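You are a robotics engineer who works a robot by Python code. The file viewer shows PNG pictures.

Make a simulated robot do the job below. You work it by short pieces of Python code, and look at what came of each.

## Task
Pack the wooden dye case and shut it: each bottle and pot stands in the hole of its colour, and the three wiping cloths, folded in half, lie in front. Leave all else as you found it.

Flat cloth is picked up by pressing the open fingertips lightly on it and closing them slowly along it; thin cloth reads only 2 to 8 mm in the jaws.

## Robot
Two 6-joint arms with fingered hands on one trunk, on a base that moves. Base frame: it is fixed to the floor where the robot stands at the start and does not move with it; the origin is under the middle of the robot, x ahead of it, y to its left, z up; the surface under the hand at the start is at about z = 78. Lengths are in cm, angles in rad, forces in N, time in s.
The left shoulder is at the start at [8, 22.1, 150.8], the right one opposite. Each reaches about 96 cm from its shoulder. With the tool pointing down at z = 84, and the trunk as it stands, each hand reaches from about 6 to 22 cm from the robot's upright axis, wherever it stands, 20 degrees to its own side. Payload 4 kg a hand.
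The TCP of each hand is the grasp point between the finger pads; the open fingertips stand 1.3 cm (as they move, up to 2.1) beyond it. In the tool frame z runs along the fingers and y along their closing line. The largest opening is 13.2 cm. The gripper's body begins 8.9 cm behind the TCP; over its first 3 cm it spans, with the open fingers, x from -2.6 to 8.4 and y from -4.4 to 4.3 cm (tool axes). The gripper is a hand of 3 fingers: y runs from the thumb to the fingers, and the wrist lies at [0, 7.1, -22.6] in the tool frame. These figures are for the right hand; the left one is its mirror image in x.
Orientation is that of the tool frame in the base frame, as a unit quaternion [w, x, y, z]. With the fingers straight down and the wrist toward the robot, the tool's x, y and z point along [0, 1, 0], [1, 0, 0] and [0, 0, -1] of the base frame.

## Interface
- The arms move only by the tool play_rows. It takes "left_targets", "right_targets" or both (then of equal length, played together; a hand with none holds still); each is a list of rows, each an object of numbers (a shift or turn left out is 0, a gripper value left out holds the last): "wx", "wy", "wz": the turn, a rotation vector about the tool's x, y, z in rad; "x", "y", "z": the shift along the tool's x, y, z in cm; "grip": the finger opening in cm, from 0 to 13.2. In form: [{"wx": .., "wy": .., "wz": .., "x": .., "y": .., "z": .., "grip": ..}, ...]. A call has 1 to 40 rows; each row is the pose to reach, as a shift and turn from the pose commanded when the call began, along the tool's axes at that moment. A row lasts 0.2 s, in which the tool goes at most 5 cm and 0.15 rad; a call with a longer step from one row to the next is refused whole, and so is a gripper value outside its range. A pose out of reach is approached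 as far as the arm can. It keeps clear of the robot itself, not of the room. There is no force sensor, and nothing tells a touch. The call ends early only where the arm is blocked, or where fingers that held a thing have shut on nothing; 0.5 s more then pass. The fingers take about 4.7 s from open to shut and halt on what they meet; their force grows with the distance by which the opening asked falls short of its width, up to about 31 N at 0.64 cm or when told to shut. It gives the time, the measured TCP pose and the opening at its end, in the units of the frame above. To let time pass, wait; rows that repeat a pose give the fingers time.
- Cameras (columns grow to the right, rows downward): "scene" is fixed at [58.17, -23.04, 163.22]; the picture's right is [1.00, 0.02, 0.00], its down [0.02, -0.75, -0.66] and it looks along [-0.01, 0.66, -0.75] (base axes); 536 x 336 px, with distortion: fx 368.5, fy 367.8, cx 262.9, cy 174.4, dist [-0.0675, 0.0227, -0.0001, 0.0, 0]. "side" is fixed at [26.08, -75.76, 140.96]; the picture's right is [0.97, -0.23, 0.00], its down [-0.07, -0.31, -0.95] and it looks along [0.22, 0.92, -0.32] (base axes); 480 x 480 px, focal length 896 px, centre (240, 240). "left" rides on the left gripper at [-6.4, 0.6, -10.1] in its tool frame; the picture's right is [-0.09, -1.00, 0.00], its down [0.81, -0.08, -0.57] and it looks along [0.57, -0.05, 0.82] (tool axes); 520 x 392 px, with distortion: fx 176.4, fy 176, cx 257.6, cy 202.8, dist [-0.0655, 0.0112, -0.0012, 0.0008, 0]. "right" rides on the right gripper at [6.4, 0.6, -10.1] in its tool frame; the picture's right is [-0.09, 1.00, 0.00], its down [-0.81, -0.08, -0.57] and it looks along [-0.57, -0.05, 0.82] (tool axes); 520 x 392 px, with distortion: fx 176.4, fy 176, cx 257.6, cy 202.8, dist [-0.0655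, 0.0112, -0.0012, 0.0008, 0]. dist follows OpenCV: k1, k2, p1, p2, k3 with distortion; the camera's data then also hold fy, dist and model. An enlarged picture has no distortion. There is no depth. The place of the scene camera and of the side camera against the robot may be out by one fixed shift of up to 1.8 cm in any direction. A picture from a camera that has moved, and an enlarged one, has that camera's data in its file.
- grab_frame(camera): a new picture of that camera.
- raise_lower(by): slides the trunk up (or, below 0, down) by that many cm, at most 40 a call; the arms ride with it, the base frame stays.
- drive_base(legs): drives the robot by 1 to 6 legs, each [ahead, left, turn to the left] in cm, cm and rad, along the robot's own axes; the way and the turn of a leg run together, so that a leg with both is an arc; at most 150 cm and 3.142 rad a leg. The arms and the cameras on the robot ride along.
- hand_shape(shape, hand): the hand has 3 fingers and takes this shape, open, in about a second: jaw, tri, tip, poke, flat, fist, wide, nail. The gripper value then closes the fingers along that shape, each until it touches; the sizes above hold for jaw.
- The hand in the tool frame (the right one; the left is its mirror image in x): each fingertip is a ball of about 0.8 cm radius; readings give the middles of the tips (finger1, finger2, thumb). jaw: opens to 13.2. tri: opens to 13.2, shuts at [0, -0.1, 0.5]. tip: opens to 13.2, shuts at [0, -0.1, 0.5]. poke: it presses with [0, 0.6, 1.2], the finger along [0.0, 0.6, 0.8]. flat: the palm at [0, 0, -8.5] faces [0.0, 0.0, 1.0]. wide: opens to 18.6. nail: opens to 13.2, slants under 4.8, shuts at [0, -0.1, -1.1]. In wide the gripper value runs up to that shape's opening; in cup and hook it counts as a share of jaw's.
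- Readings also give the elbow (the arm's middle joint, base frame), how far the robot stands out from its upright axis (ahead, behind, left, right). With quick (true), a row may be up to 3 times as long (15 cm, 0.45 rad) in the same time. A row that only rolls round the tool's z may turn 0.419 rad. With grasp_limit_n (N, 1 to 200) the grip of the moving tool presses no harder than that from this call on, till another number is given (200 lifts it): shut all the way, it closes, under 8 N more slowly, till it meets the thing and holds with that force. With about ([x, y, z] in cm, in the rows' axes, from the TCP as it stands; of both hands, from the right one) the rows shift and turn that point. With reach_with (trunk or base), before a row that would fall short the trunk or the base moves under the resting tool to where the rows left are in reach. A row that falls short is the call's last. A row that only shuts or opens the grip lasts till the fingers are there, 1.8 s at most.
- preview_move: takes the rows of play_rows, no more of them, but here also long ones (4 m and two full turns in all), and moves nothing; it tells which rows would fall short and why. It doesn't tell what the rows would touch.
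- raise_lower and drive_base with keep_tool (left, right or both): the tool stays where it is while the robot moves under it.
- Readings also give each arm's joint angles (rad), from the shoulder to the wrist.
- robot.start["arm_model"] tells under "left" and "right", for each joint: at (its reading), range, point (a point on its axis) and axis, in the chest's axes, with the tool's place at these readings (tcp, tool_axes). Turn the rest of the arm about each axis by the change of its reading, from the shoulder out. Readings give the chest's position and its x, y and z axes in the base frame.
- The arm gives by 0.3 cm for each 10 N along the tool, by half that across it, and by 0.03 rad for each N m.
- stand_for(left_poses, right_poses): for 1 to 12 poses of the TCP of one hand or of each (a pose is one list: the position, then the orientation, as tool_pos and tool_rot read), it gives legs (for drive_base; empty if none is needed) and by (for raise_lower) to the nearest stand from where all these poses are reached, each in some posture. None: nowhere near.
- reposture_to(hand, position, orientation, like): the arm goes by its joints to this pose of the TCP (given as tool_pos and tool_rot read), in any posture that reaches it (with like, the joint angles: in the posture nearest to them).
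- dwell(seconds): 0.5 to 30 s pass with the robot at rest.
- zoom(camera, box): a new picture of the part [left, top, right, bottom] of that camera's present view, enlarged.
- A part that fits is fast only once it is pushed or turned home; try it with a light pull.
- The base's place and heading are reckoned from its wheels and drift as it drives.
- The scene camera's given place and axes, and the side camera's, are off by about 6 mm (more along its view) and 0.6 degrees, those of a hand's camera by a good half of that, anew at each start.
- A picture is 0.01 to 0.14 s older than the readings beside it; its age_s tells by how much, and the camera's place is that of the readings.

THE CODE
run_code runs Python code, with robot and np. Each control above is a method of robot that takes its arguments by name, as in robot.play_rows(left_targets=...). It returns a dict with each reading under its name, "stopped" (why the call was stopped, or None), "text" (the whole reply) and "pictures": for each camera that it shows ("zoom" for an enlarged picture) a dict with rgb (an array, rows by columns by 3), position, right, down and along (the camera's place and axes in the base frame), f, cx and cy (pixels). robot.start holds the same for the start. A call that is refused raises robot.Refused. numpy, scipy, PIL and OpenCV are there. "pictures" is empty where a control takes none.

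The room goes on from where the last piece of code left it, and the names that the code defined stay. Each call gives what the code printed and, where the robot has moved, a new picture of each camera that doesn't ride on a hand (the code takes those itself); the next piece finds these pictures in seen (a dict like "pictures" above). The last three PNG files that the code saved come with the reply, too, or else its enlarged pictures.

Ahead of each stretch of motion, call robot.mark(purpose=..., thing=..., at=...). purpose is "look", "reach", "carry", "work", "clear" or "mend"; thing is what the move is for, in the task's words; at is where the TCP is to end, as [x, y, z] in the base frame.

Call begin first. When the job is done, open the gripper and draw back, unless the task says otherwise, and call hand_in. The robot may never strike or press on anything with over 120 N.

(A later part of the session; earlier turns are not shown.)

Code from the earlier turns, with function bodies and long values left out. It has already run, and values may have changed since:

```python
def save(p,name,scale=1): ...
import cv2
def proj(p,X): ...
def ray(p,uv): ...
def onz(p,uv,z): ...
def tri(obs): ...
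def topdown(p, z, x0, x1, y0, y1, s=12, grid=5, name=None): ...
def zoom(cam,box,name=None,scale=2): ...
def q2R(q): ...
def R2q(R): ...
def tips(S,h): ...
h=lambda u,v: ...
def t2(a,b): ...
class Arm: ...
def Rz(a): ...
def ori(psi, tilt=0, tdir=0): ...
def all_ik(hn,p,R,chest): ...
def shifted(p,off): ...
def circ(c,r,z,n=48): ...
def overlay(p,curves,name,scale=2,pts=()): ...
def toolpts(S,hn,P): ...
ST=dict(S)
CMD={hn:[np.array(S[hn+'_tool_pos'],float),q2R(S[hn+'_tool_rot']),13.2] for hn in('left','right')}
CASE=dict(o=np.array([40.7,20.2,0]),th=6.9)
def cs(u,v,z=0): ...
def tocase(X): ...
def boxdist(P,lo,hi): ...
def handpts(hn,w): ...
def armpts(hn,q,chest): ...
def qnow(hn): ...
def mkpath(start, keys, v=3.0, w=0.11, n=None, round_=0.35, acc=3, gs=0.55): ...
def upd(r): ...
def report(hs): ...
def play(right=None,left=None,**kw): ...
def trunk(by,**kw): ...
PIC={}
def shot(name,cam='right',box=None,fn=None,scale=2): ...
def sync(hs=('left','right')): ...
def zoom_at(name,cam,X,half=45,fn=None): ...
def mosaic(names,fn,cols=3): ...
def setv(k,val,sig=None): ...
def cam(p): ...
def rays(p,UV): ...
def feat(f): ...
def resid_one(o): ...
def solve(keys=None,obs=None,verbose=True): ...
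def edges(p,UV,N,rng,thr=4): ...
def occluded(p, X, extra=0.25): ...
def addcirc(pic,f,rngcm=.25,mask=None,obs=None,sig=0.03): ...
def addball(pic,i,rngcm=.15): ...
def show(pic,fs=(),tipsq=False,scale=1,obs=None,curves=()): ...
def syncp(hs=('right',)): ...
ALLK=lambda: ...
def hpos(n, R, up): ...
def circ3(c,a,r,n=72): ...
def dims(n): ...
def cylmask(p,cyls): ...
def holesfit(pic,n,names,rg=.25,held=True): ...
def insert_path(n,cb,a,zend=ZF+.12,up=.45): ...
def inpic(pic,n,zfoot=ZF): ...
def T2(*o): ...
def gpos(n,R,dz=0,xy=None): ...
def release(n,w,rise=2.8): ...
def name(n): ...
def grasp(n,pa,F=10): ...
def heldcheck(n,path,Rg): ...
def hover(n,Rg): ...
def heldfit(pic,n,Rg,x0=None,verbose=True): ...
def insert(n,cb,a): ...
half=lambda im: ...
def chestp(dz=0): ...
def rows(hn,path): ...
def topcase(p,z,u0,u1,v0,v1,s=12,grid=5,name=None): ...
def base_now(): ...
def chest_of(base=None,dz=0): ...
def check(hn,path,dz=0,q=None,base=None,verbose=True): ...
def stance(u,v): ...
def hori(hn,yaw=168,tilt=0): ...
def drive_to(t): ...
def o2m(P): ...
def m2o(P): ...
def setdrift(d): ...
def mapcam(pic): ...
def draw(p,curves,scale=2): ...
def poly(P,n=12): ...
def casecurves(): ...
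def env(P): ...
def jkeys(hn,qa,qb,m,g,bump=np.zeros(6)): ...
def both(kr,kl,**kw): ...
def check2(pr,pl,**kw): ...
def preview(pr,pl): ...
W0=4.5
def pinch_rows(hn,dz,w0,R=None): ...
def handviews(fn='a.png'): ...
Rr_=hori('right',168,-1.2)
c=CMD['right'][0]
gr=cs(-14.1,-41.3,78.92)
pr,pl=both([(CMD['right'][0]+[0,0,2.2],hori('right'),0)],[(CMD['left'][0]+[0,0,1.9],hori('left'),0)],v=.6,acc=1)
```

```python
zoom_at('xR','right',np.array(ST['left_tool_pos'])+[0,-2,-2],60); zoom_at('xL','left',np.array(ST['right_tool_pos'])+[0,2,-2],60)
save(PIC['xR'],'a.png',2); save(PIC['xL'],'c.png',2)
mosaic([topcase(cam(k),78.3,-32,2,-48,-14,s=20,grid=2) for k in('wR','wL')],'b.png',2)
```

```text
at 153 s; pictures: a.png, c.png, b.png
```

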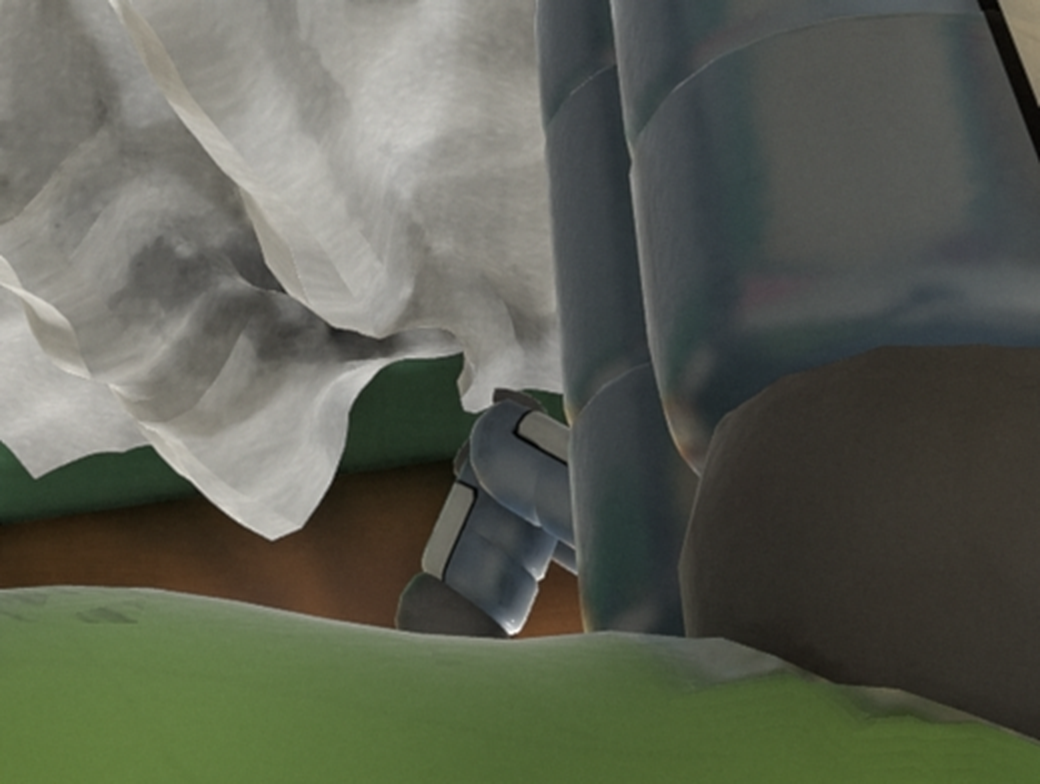

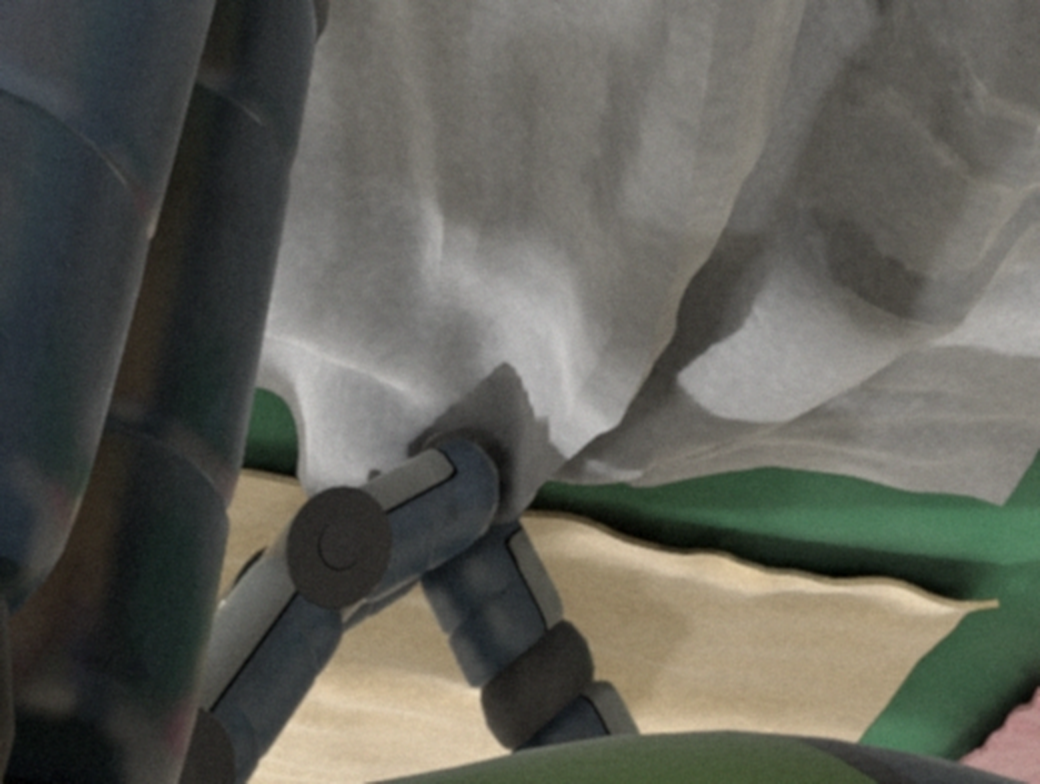

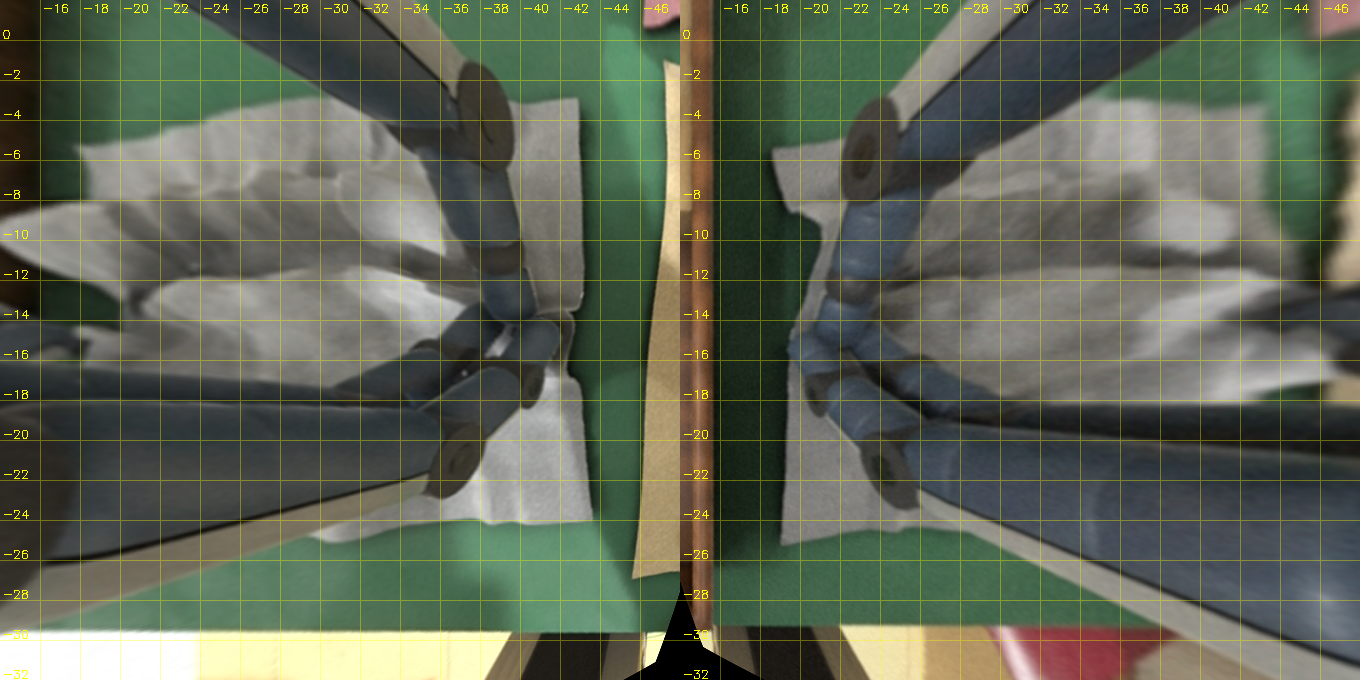

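```python
Rl_=hori('left',168,-1.2); gl=cs(-14.7,-21.5,79.05); c=CMD['left'][0]
robot.mark(purpose='mend',thing='grey wiping cloth',at=gl.round(1).tolist())
pl=[(gl+[0,0,2.4],Rl_,0.0),(gl+[0,0,2.4],Rl_,W0),(gl+[0,0,1.5],Rl_,W0),(gl+[0,0,.8],Rl_,W0),(gl+[0,0,.3],Rl_,W0),(gl,Rl_,W0)]
cr=CMD['right'][0]; d=Rz(CASE['th'])@np.array([0,.5,-.3])
pr=[(cr+d*min(1,(i+1)/3),CMD['right'][1],0.0) for i in range(len(pl))]
play(right=pr,left=pl); print(ST['right_fingertips'],ST['left_fingertips'])
zoom_at('xR','right',np.array(ST['left_tool_pos'])+[0,-2,0],60); save(PIC['xR'],'b.png',2)
handviews()
```

```text
right pos [ 31.91 -22.06  81.02] err [-0.06 -0.03 -0.08] rot err(deg) [-0.08  0.08 -0.03] grip 0.48 q [-0.41 -0.12  1.93 -0.41 -1.25 -2.49] chest z 136.75 t 155.5
left pos [29.17 -3.   79.51] err [ 0.15 -0.01  0.46] rot err(deg) [ 0.13 -0.62  0.03] grip 4.54 q [-0.45 -0.12  1.89 -0.42 -1.22 -2.46] chest z 136.75 t 155.5
[[1.18, 0.86, 0.38], [-1.19, 0.62, 0.26], [0.01, -0.44, 0.02]] [[-1.22, 3.11, 0.47], [1.3, 3.17, 0.55], [0.02, -3.05, 0.42]]
at 155 s; pictures: scene, side, b.png, a.png
```

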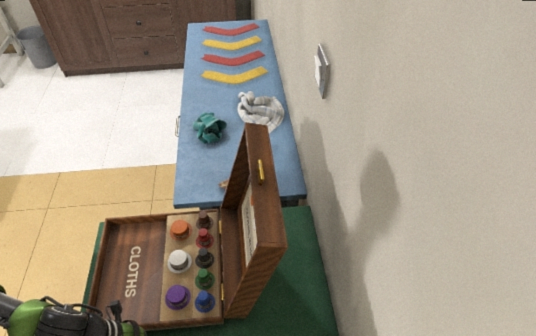

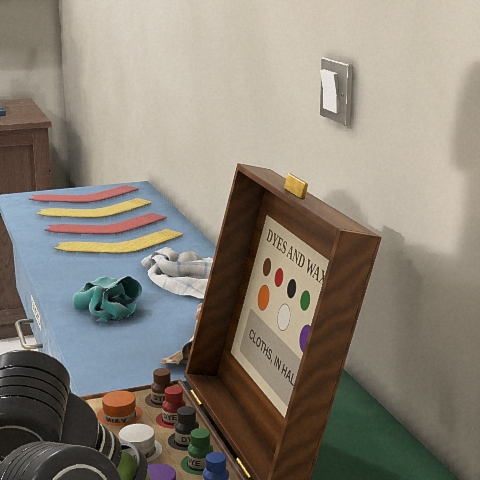

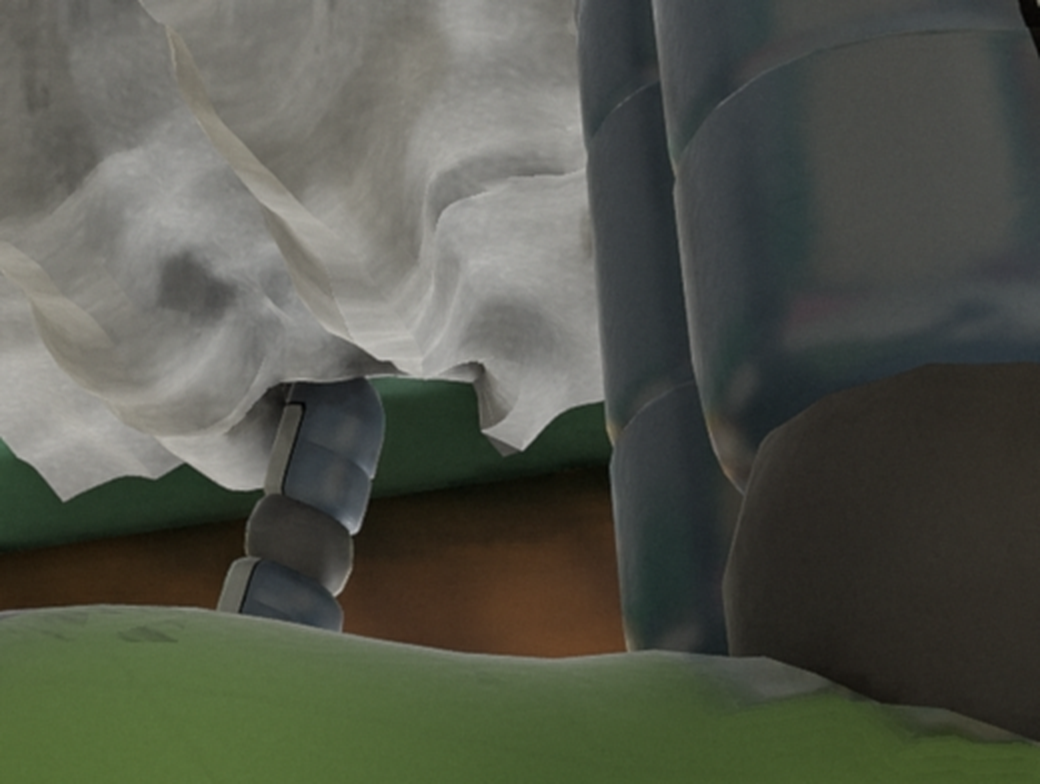

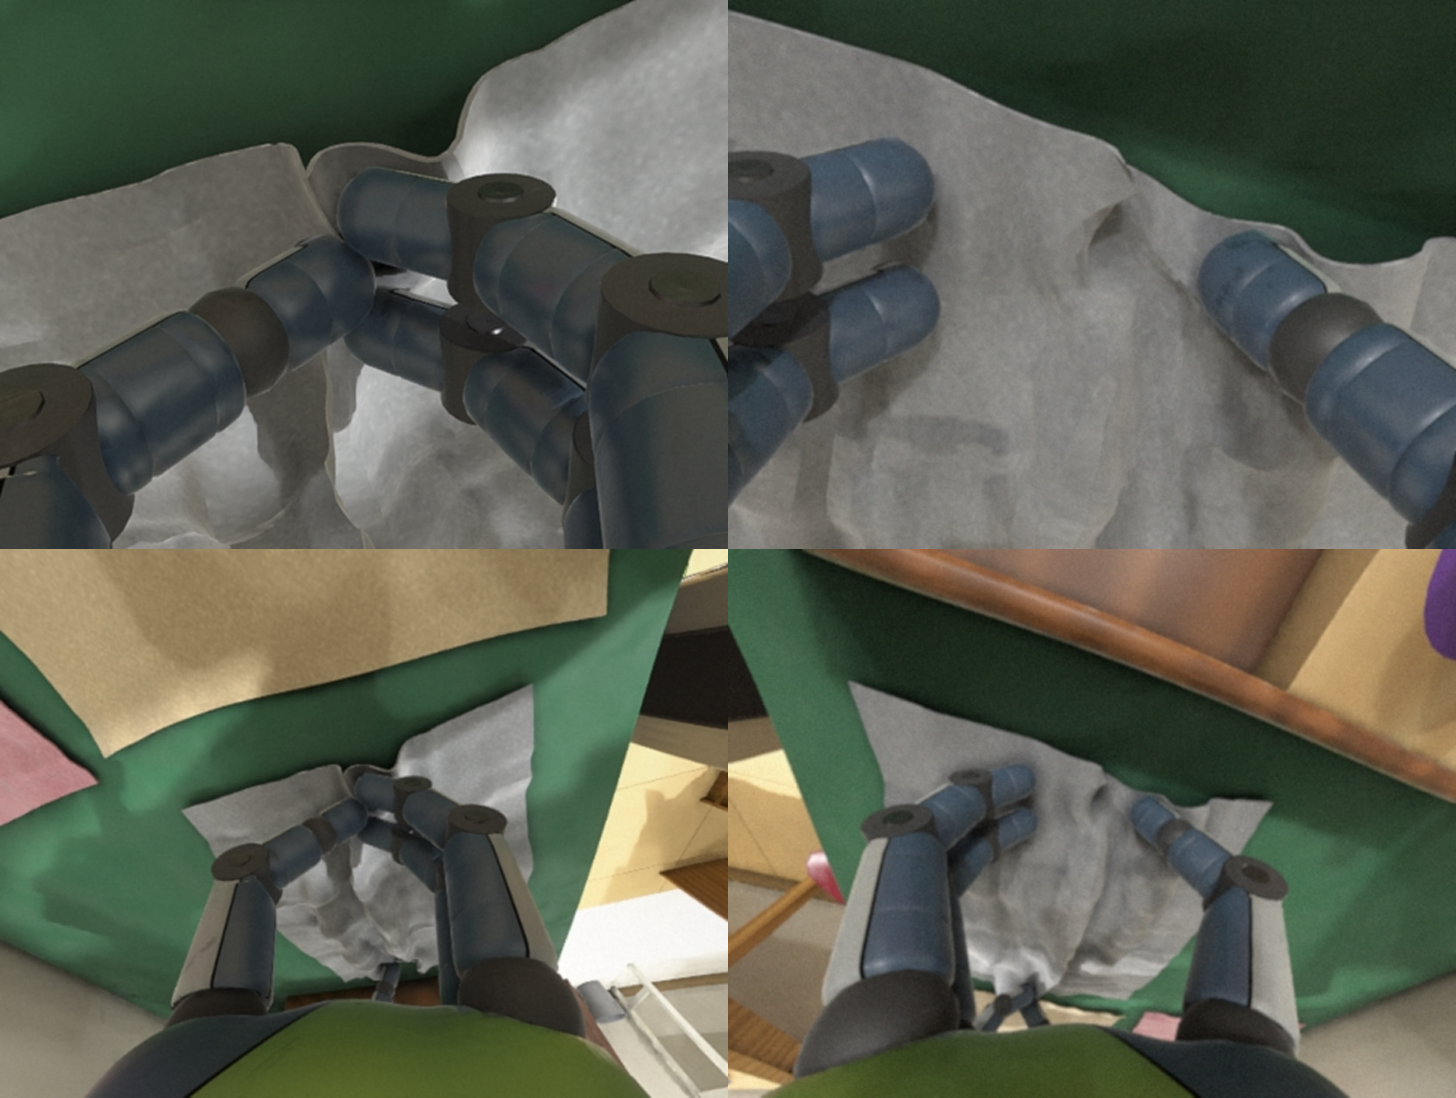

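```python
print('t',ST['time_s'],CMD['left'][0],CMD['left'][2])
r=play(left=pinch_rows('left',0,W0)); print(ST['right_fingertips'],ST['left_fingertips'],ST['right_grip_width'])
zoom_at('xR','right',np.array(ST['left_tool_pos'])+[0,-2,0],60); save(PIC['xR'],'b.png',2)
handviews()
```

```text
t 155.5 [29.02 -2.99 79.05] 4.5
left pos [28.95 -3.06 79.23] err [-0.07 -0.07  0.18] rot err(deg) [-0.23  0.06  0.04] grip 1.22 q [-0.44 -0.12  1.88 -0.41 -1.22 -2.47] chest z 136.75 t 159.4
[[1.18, 0.86, 0.38], [-1.19, 0.62, 0.26], [0.01, -0.44, 0.02]] [[-1.18, 0.8, 0.16], [1.14, 1.06, 0.27], [-0.02, -0.5, -0.19]] 0.48
at 159 s; pictures: scene, side, b.png, a.png
```

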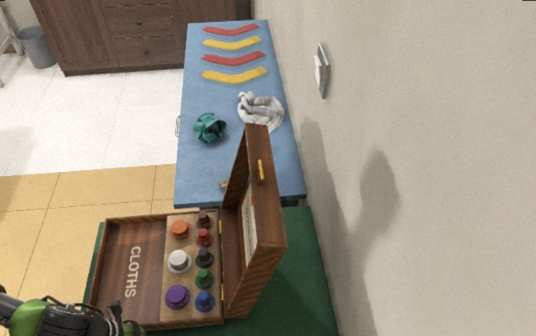

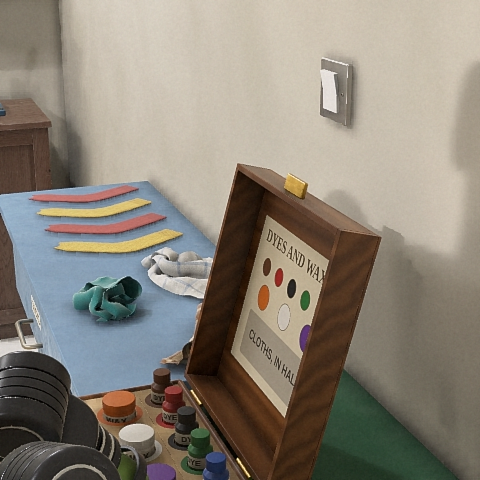

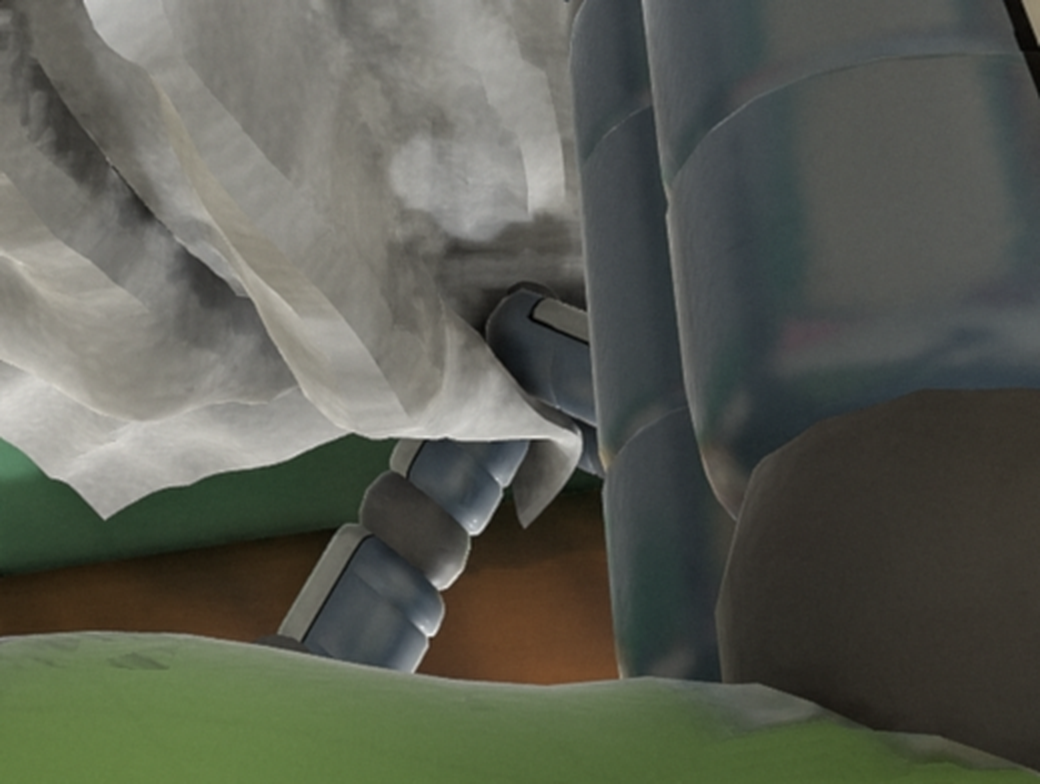

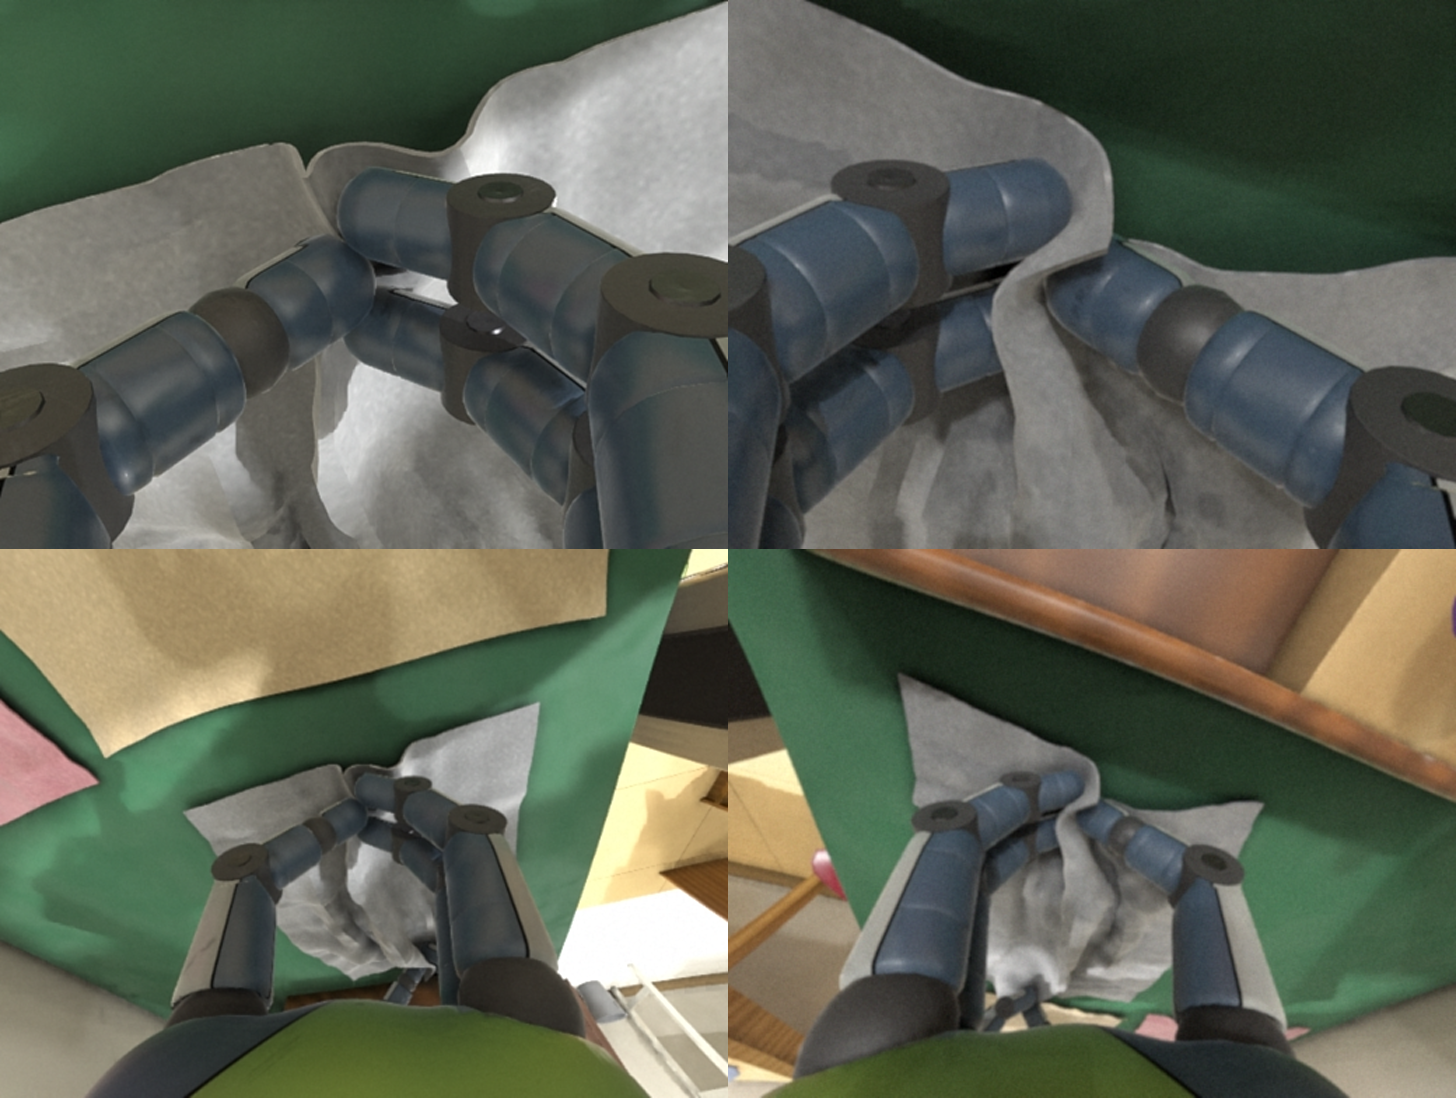

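```python
print(tocase(CMD['right'][0]),tocase(CMD['left'][0]))
tr=cs(-14.3,-40.9,95); tl=cs(-14.5,-21.4,95)
robot.mark(purpose='carry',thing='grey wiping cloth',at=tr.round(1).tolist())
pr,pl=both([(cs(-14.1,-40.8,82.5),hori('right'),0,.5),(tr,hori('right'),0)],[(cs(-14.7,-21.5,82),hori('left'),0,1),(tl,hori('left'),0)],v=1.5,acc=2)
r=play(right=pr,left=pl); print(ST['right_fingertips'],ST['left_fingertips'])
handviews()
```

```text
[-14.07 -40.76  81.1 ] [-14.7  -21.5   79.05]
right pos [ 31.77 -22.21  94.9 ] err [ 0.01 -0.01 -0.1 ] rot err(deg) [-0.08  0.08 -0.03] grip 0.46 q [-0.41  0.    2.24 -0.39 -1.64 -2.66] chest z 136.74 t 162.6
left pos [29.27 -2.87 94.94] err [ 0.06 -0.   -0.06] rot err(deg) [-0.19  0.13  0.04] grip 0.84 q [-0.44  0.01  2.23 -0.39 -1.65 -2.65] chest z 136.74 t 162.6
[[1.18, 0.86, 0.38], [-1.19, 0.62, 0.26], [-0.03, -0.27, -0.09]] [[-1.23, 0.83, 0.27], [1.21, 0.84, 0.41], [0.03, -0.49, 0.05]]
at 163 s; pictures: scene, side, a.png
```

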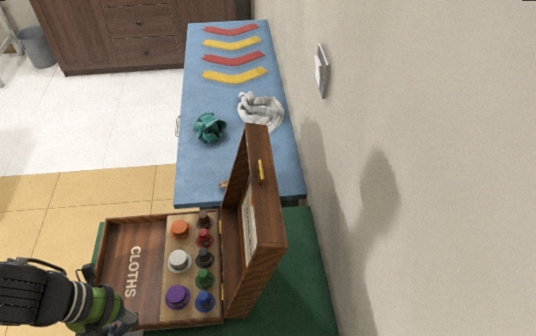

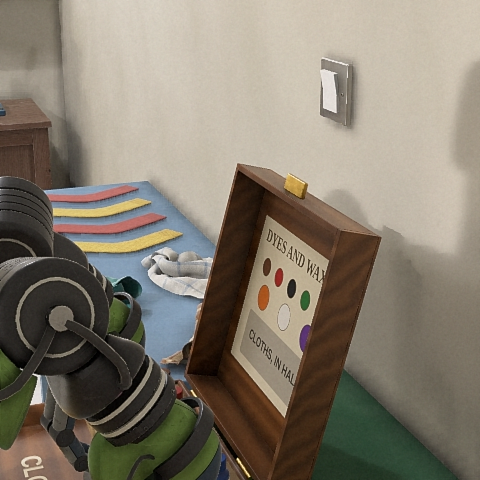

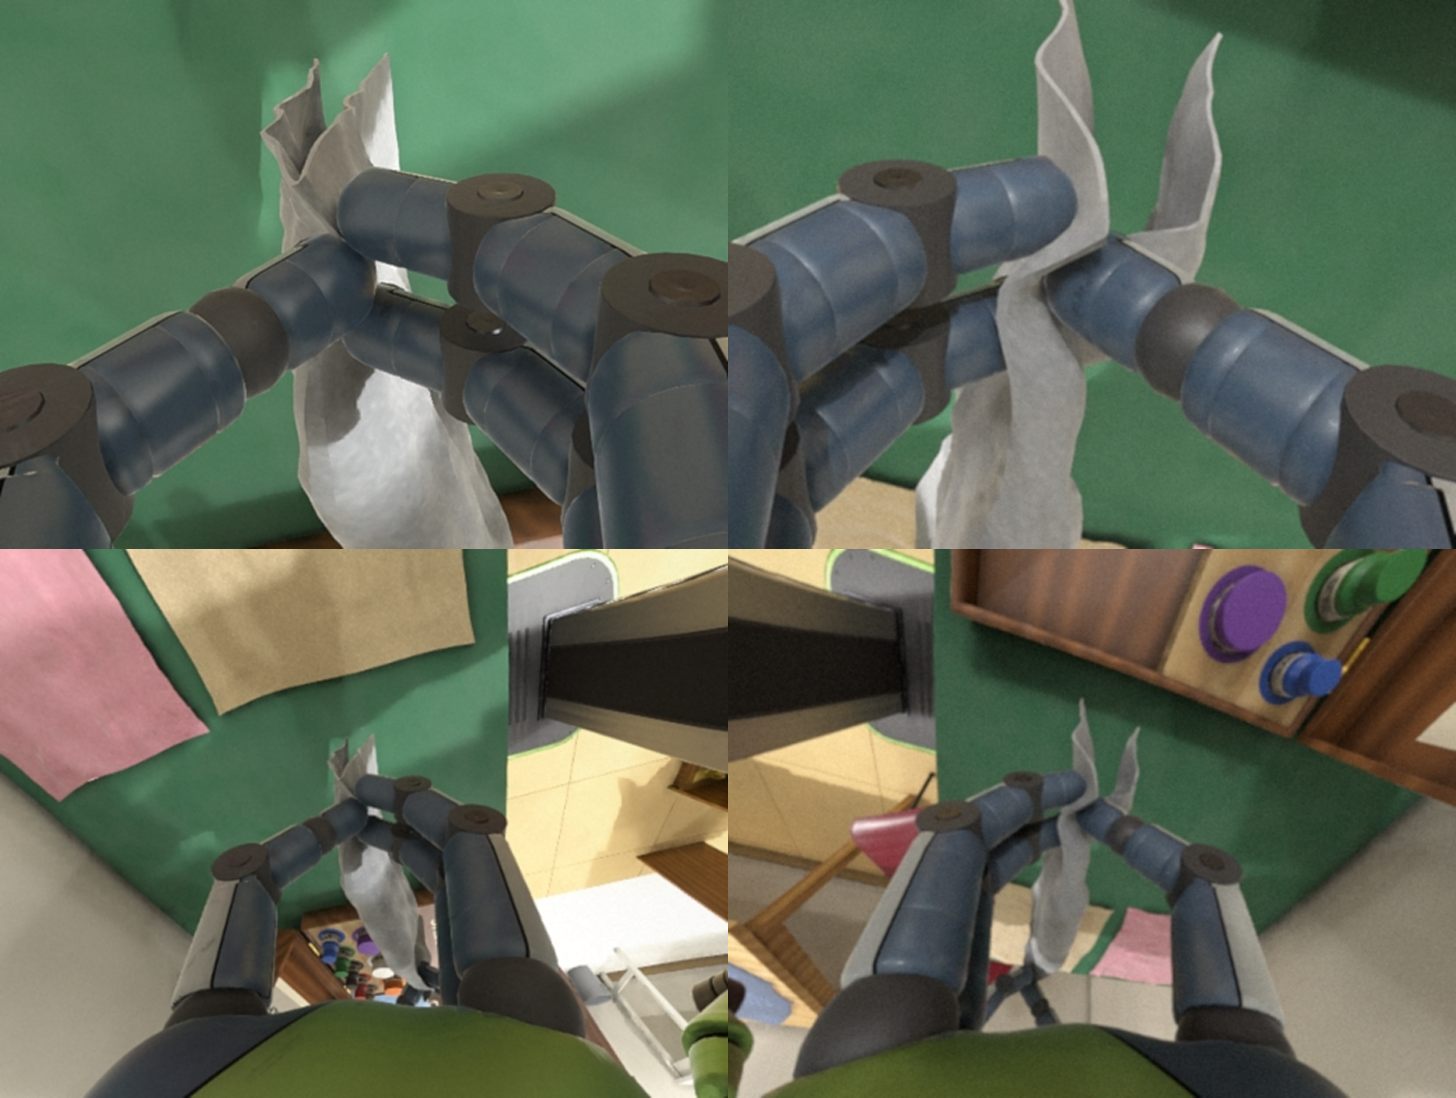

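```python
robot.mark(purpose='carry',thing='grey wiping cloth',at=cs(-21,-9.8,81).round(1).tolist())
r=drive_to(stance(-60,0))
shot('bR','right'); shot('bL','left')
mosaic([draw(cam('bR'),casecurves(),2),draw(cam('bL'),casecurves(),2)],'a.png',1)
shot('bS','scene',[40,150,270,336],'b.png')
```

```text
base [-18.36  12.73   0.12] wanted [-18.54  12.89   0.12] stopped None
left pos [25.39 27.41 94.97] err [-0.08  0.16 -0.03] rot err(deg) [-0.13 -0.19 -0.21] grip 0.84 q [-0.44  0.01  2.23 -0.4  -1.64 -2.65] chest z 136.74 t 166.2
right pos [27.9   8.02 94.94] err [-0.07  0.11 -0.06] rot err(deg) [ 0.08  0.08 -0.19] grip 0.46 q [-0.41  0.    2.24 -0.39 -1.64 -2.66] chest z 136.74 t 166.2
at 166 s; pictures: scene, side, a.png, b.png
```

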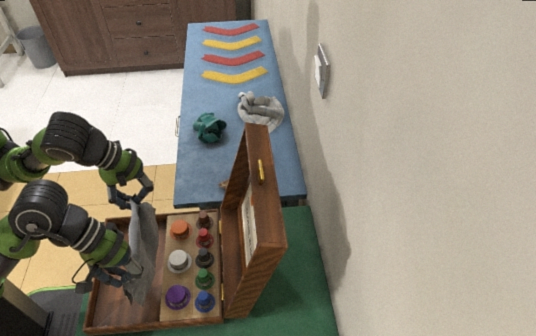

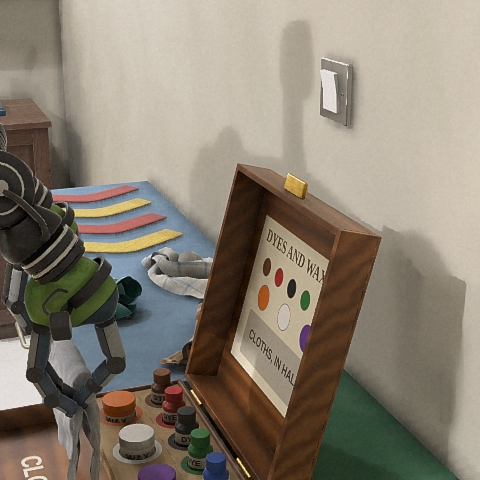

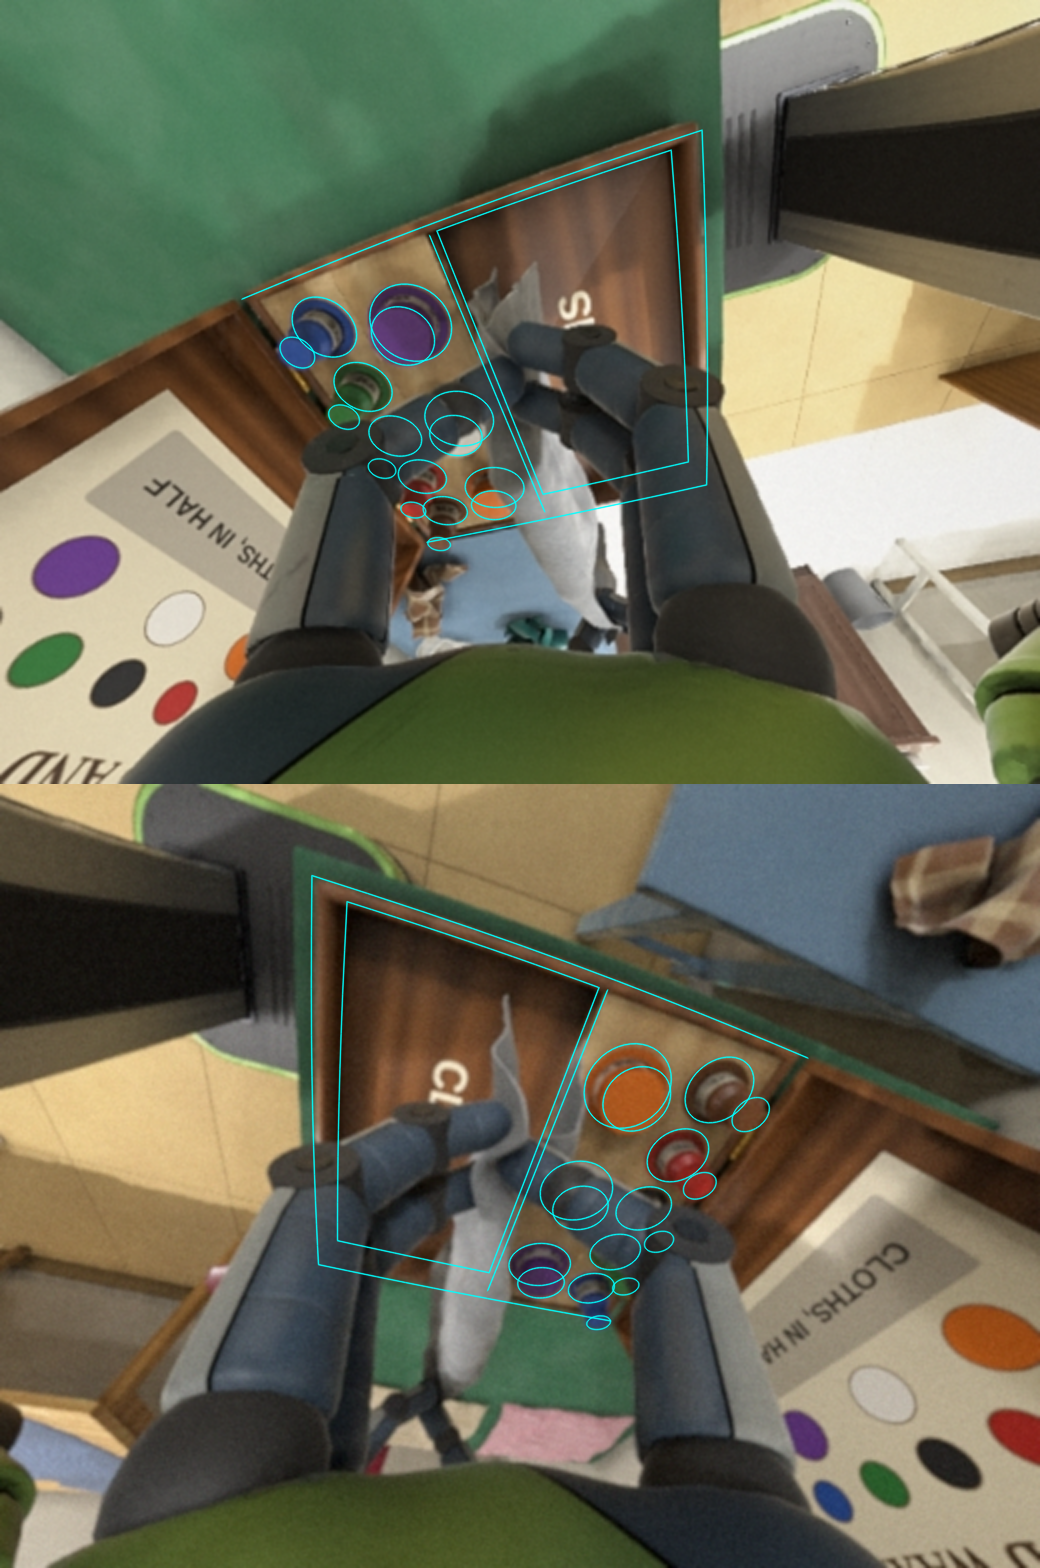

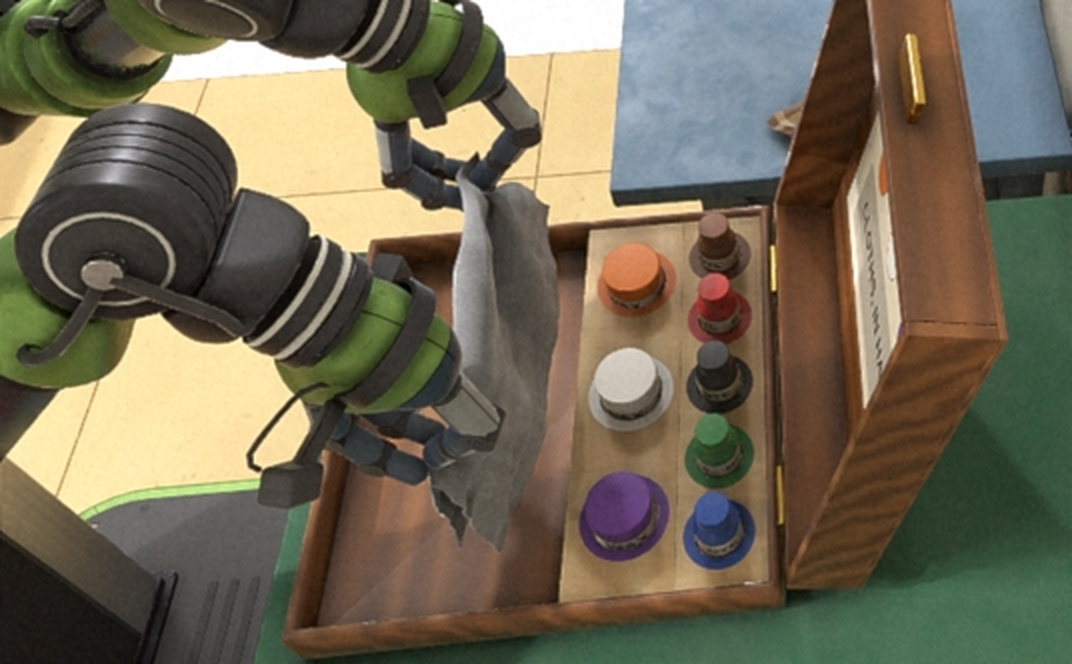

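```python
print('far right',T2(('bR',(494,268)),('bS',(498,549)))[1:])
print('near right',T2(('bR',(535,260)),('bS',(461,548)))[1:])
for nm,uv in(('near left',(506,211)),('far left',(584,261))):
    print(nm,[tocase(onz(cam('bL'),h(*uv),z)) for z in(82,83,84,85)])
print(tocase(ST['right_tool_pos']),tocase(ST['left_tool_pos']))
shot('bD','side',[20,320,180,480],'a.png')
```

```text
far right (array([-13.81, -11.62,  83.39]), array([0.03, 0.03]))
near right (array([-16.28, -11.23,  83.11]), array([0.06, 0.06]))
near left [array([-15.93,  12.41,  82.  ]), array([-15.94,  12.52,  83.  ]), array([-15.95,  12.63,  84.  ]), array([-15.96,  12.73,  85.  ])]
far left [array([-10.56,  11.16,  82.  ]), array([-10.81,  11.32,  83.  ]), array([-11.05,  11.48,  84.  ]), array([-11.3 ,  11.64,  85.  ])]
[-14.49 -10.43  94.94] [-14.64   9.12  94.97]
at 166 s; pictures: a.png
```

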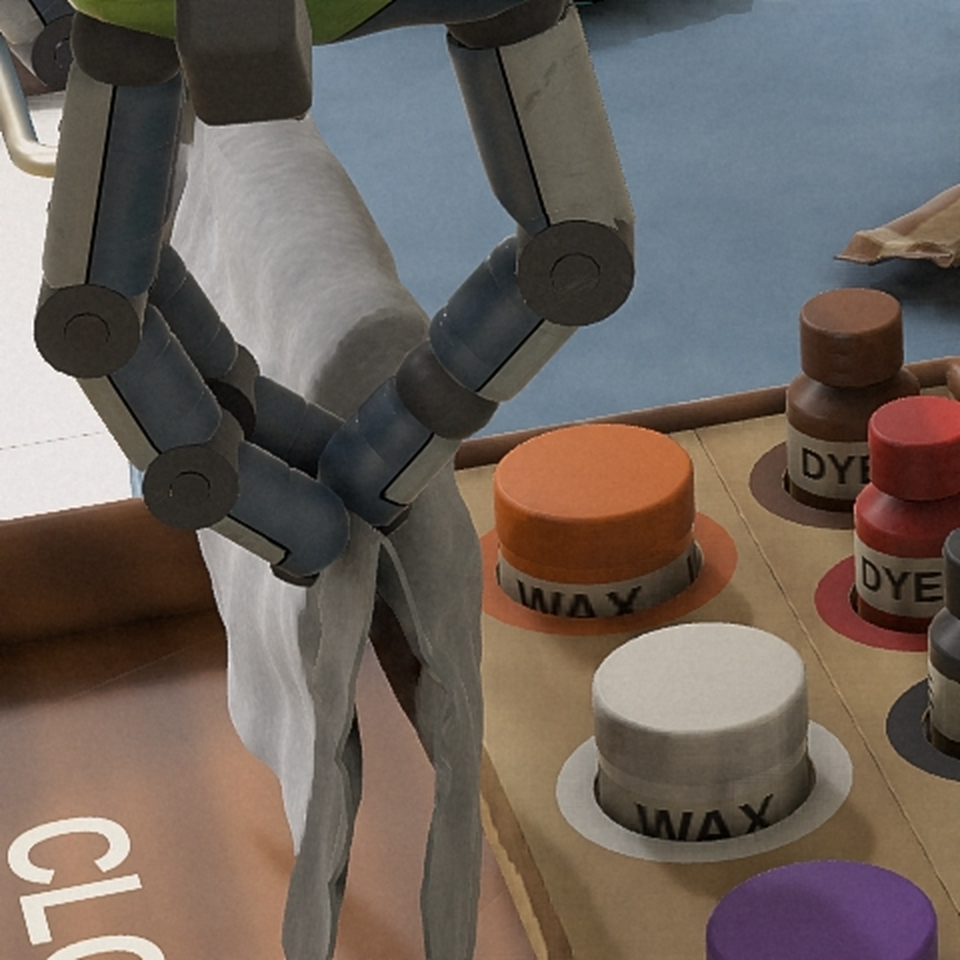

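```python
setdrift([0.05,0.15,0]); 
def pair(pts,vr,vl,g=0,yaw=168):
    kr=[(cs(p[0],vr,p[1]),hori('right',yaw,p[2]),g)+tuple(p[3:]) for p in pts]; kl=[(cs(p[0],vl,p[1]),hori('left',yaw,p[2]),g)+tuple(p[3:]) for p in pts]
    return kr,kl
VR,VL=-10.6,9.8
kr,kl=pair([(-13.2,91.9,0),(-9.8,91.2,0,1.0)],VR,VL)
pr,pl=both(kr,kl,v=1.3,acc=2,round_=.3); check2(pr,pl)
play(right=pr,left=pl)
def bayviews():
    shot('bS','scene',[40,170,270,336],'b.png'); shot('bR','right',[130,70,390,266]); shot('bL','left',[130,70,390,266])
    mosaic([cv2.resize(np.asarray(PIC[k]['rgb']),None,fx=1.5,fy=1.5,interpolation=cv2.INTER_CUBIC) for k in('bR','bL')],'a.png',2)
bayviews()
```

```text
right 9 rows; ikerr 0.01 margin 0.33 (0, 2) dq 0.03 q [-0.35  0.05  2.06 -0.35 -1.5  -2.66] {}
left 9 rows; ikerr 0.01 margin 0.34 (0, 2) dq 0.03 q [-0.38  0.06  2.04 -0.36 -1.5  -2.64] {}
 hands apart 9.7
right pos [32.44  8.34 91.15] err [-0.08  0.07 -0.05] rot err(deg) [ 0.17  0.15 -0.36] grip 0.46 q [-0.36  0.05  2.06 -0.35 -1.5  -2.65] chest z 136.74 t 168.4
left pos [30.02 28.53 91.2 ] err [-0.04  0.01  0.  ] rot err(deg) [-0.13 -0.19 -0.38] grip 0.84 q [-0.37  0.06  2.05 -0.36 -1.5  -2.65] chest z 136.74 t 168.4
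at 169 s; pictures: scene, side, b.png, a.png
```

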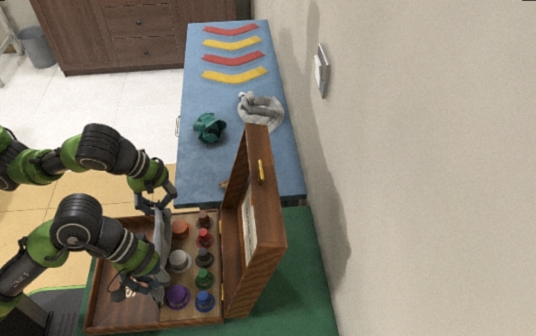

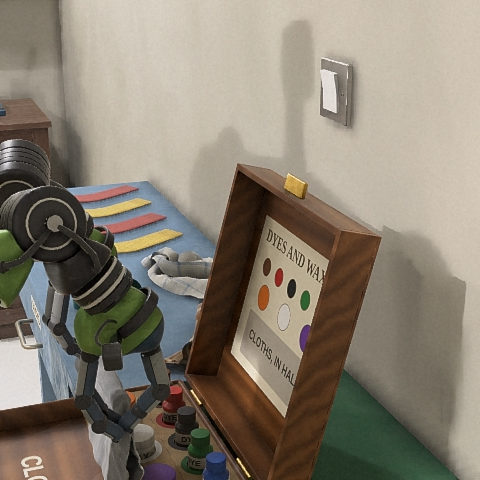

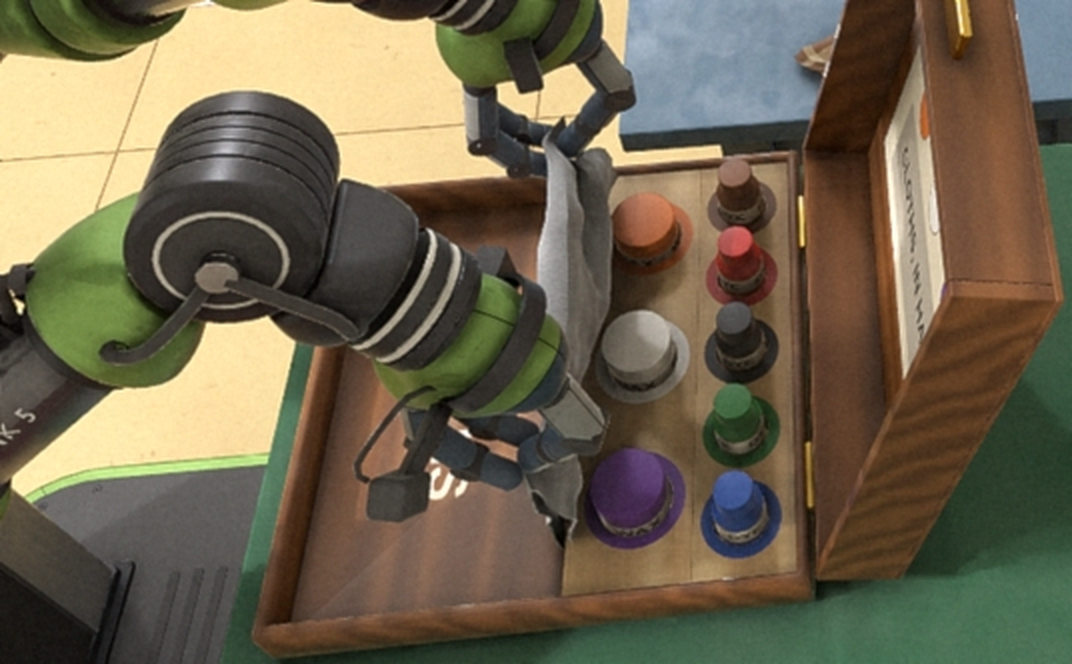

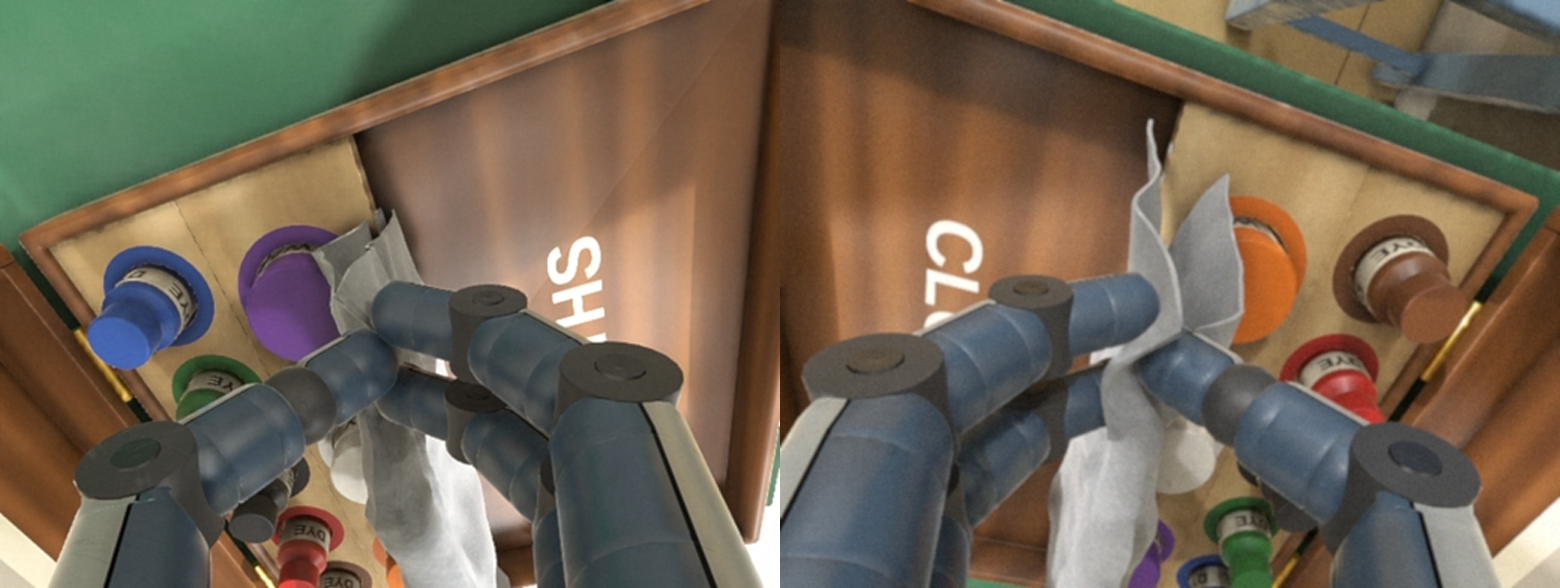

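```python
kr,kl=pair([(-10.9,90.2,0),(-13.6,87.8,4),(-17.1,84.7,9),(-20,82.6,13),(-21.6,81.8,15)],VR,VL)
pr,pl=both(kr,kl,v=1.1,acc=2,round_=.3); check2(pr,pl)
play(right=pr,left=pl); bayviews()
```

```text
right 16 rows; ikerr 0.01 margin 0.34 (0, 5) dq 0.06 q [-0.64 -0.45  2.15 -0.74 -1.06 -2.12] {'hand-case': (1.6, 15, 2), 'hand-table': (2.1, 15, 0)}
left 16 rows; ikerr 0.01 margin 0.36 (0, 5) dq 0.06 q [-0.68 -0.43  2.13 -0.75 -1.09 -2.09] {'hand-case': (1.6, 15, 8), 'hand-table': (2.1, 15, 6)}
 hands apart 10.5
right pos [20.68  6.99 81.73] err [-0.13  0.14 -0.07] rot err(deg) [ 0.07  0.09 -0.07] grip 0.46 q [-0.65 -0.44  2.14 -0.74 -1.07 -2.11] chest z 136.74 t 172.4
left pos [18.29 27.16 81.76] err [-0.06  0.06 -0.04] rot err(deg) [-0.27 -0.18 -0.16] grip 0.84 q [-0.66 -0.43  2.13 -0.75 -1.07 -2.1 ] chest z 136.74 t 172.4
at 172 s; pictures: scene, side, b.png, a.png
```

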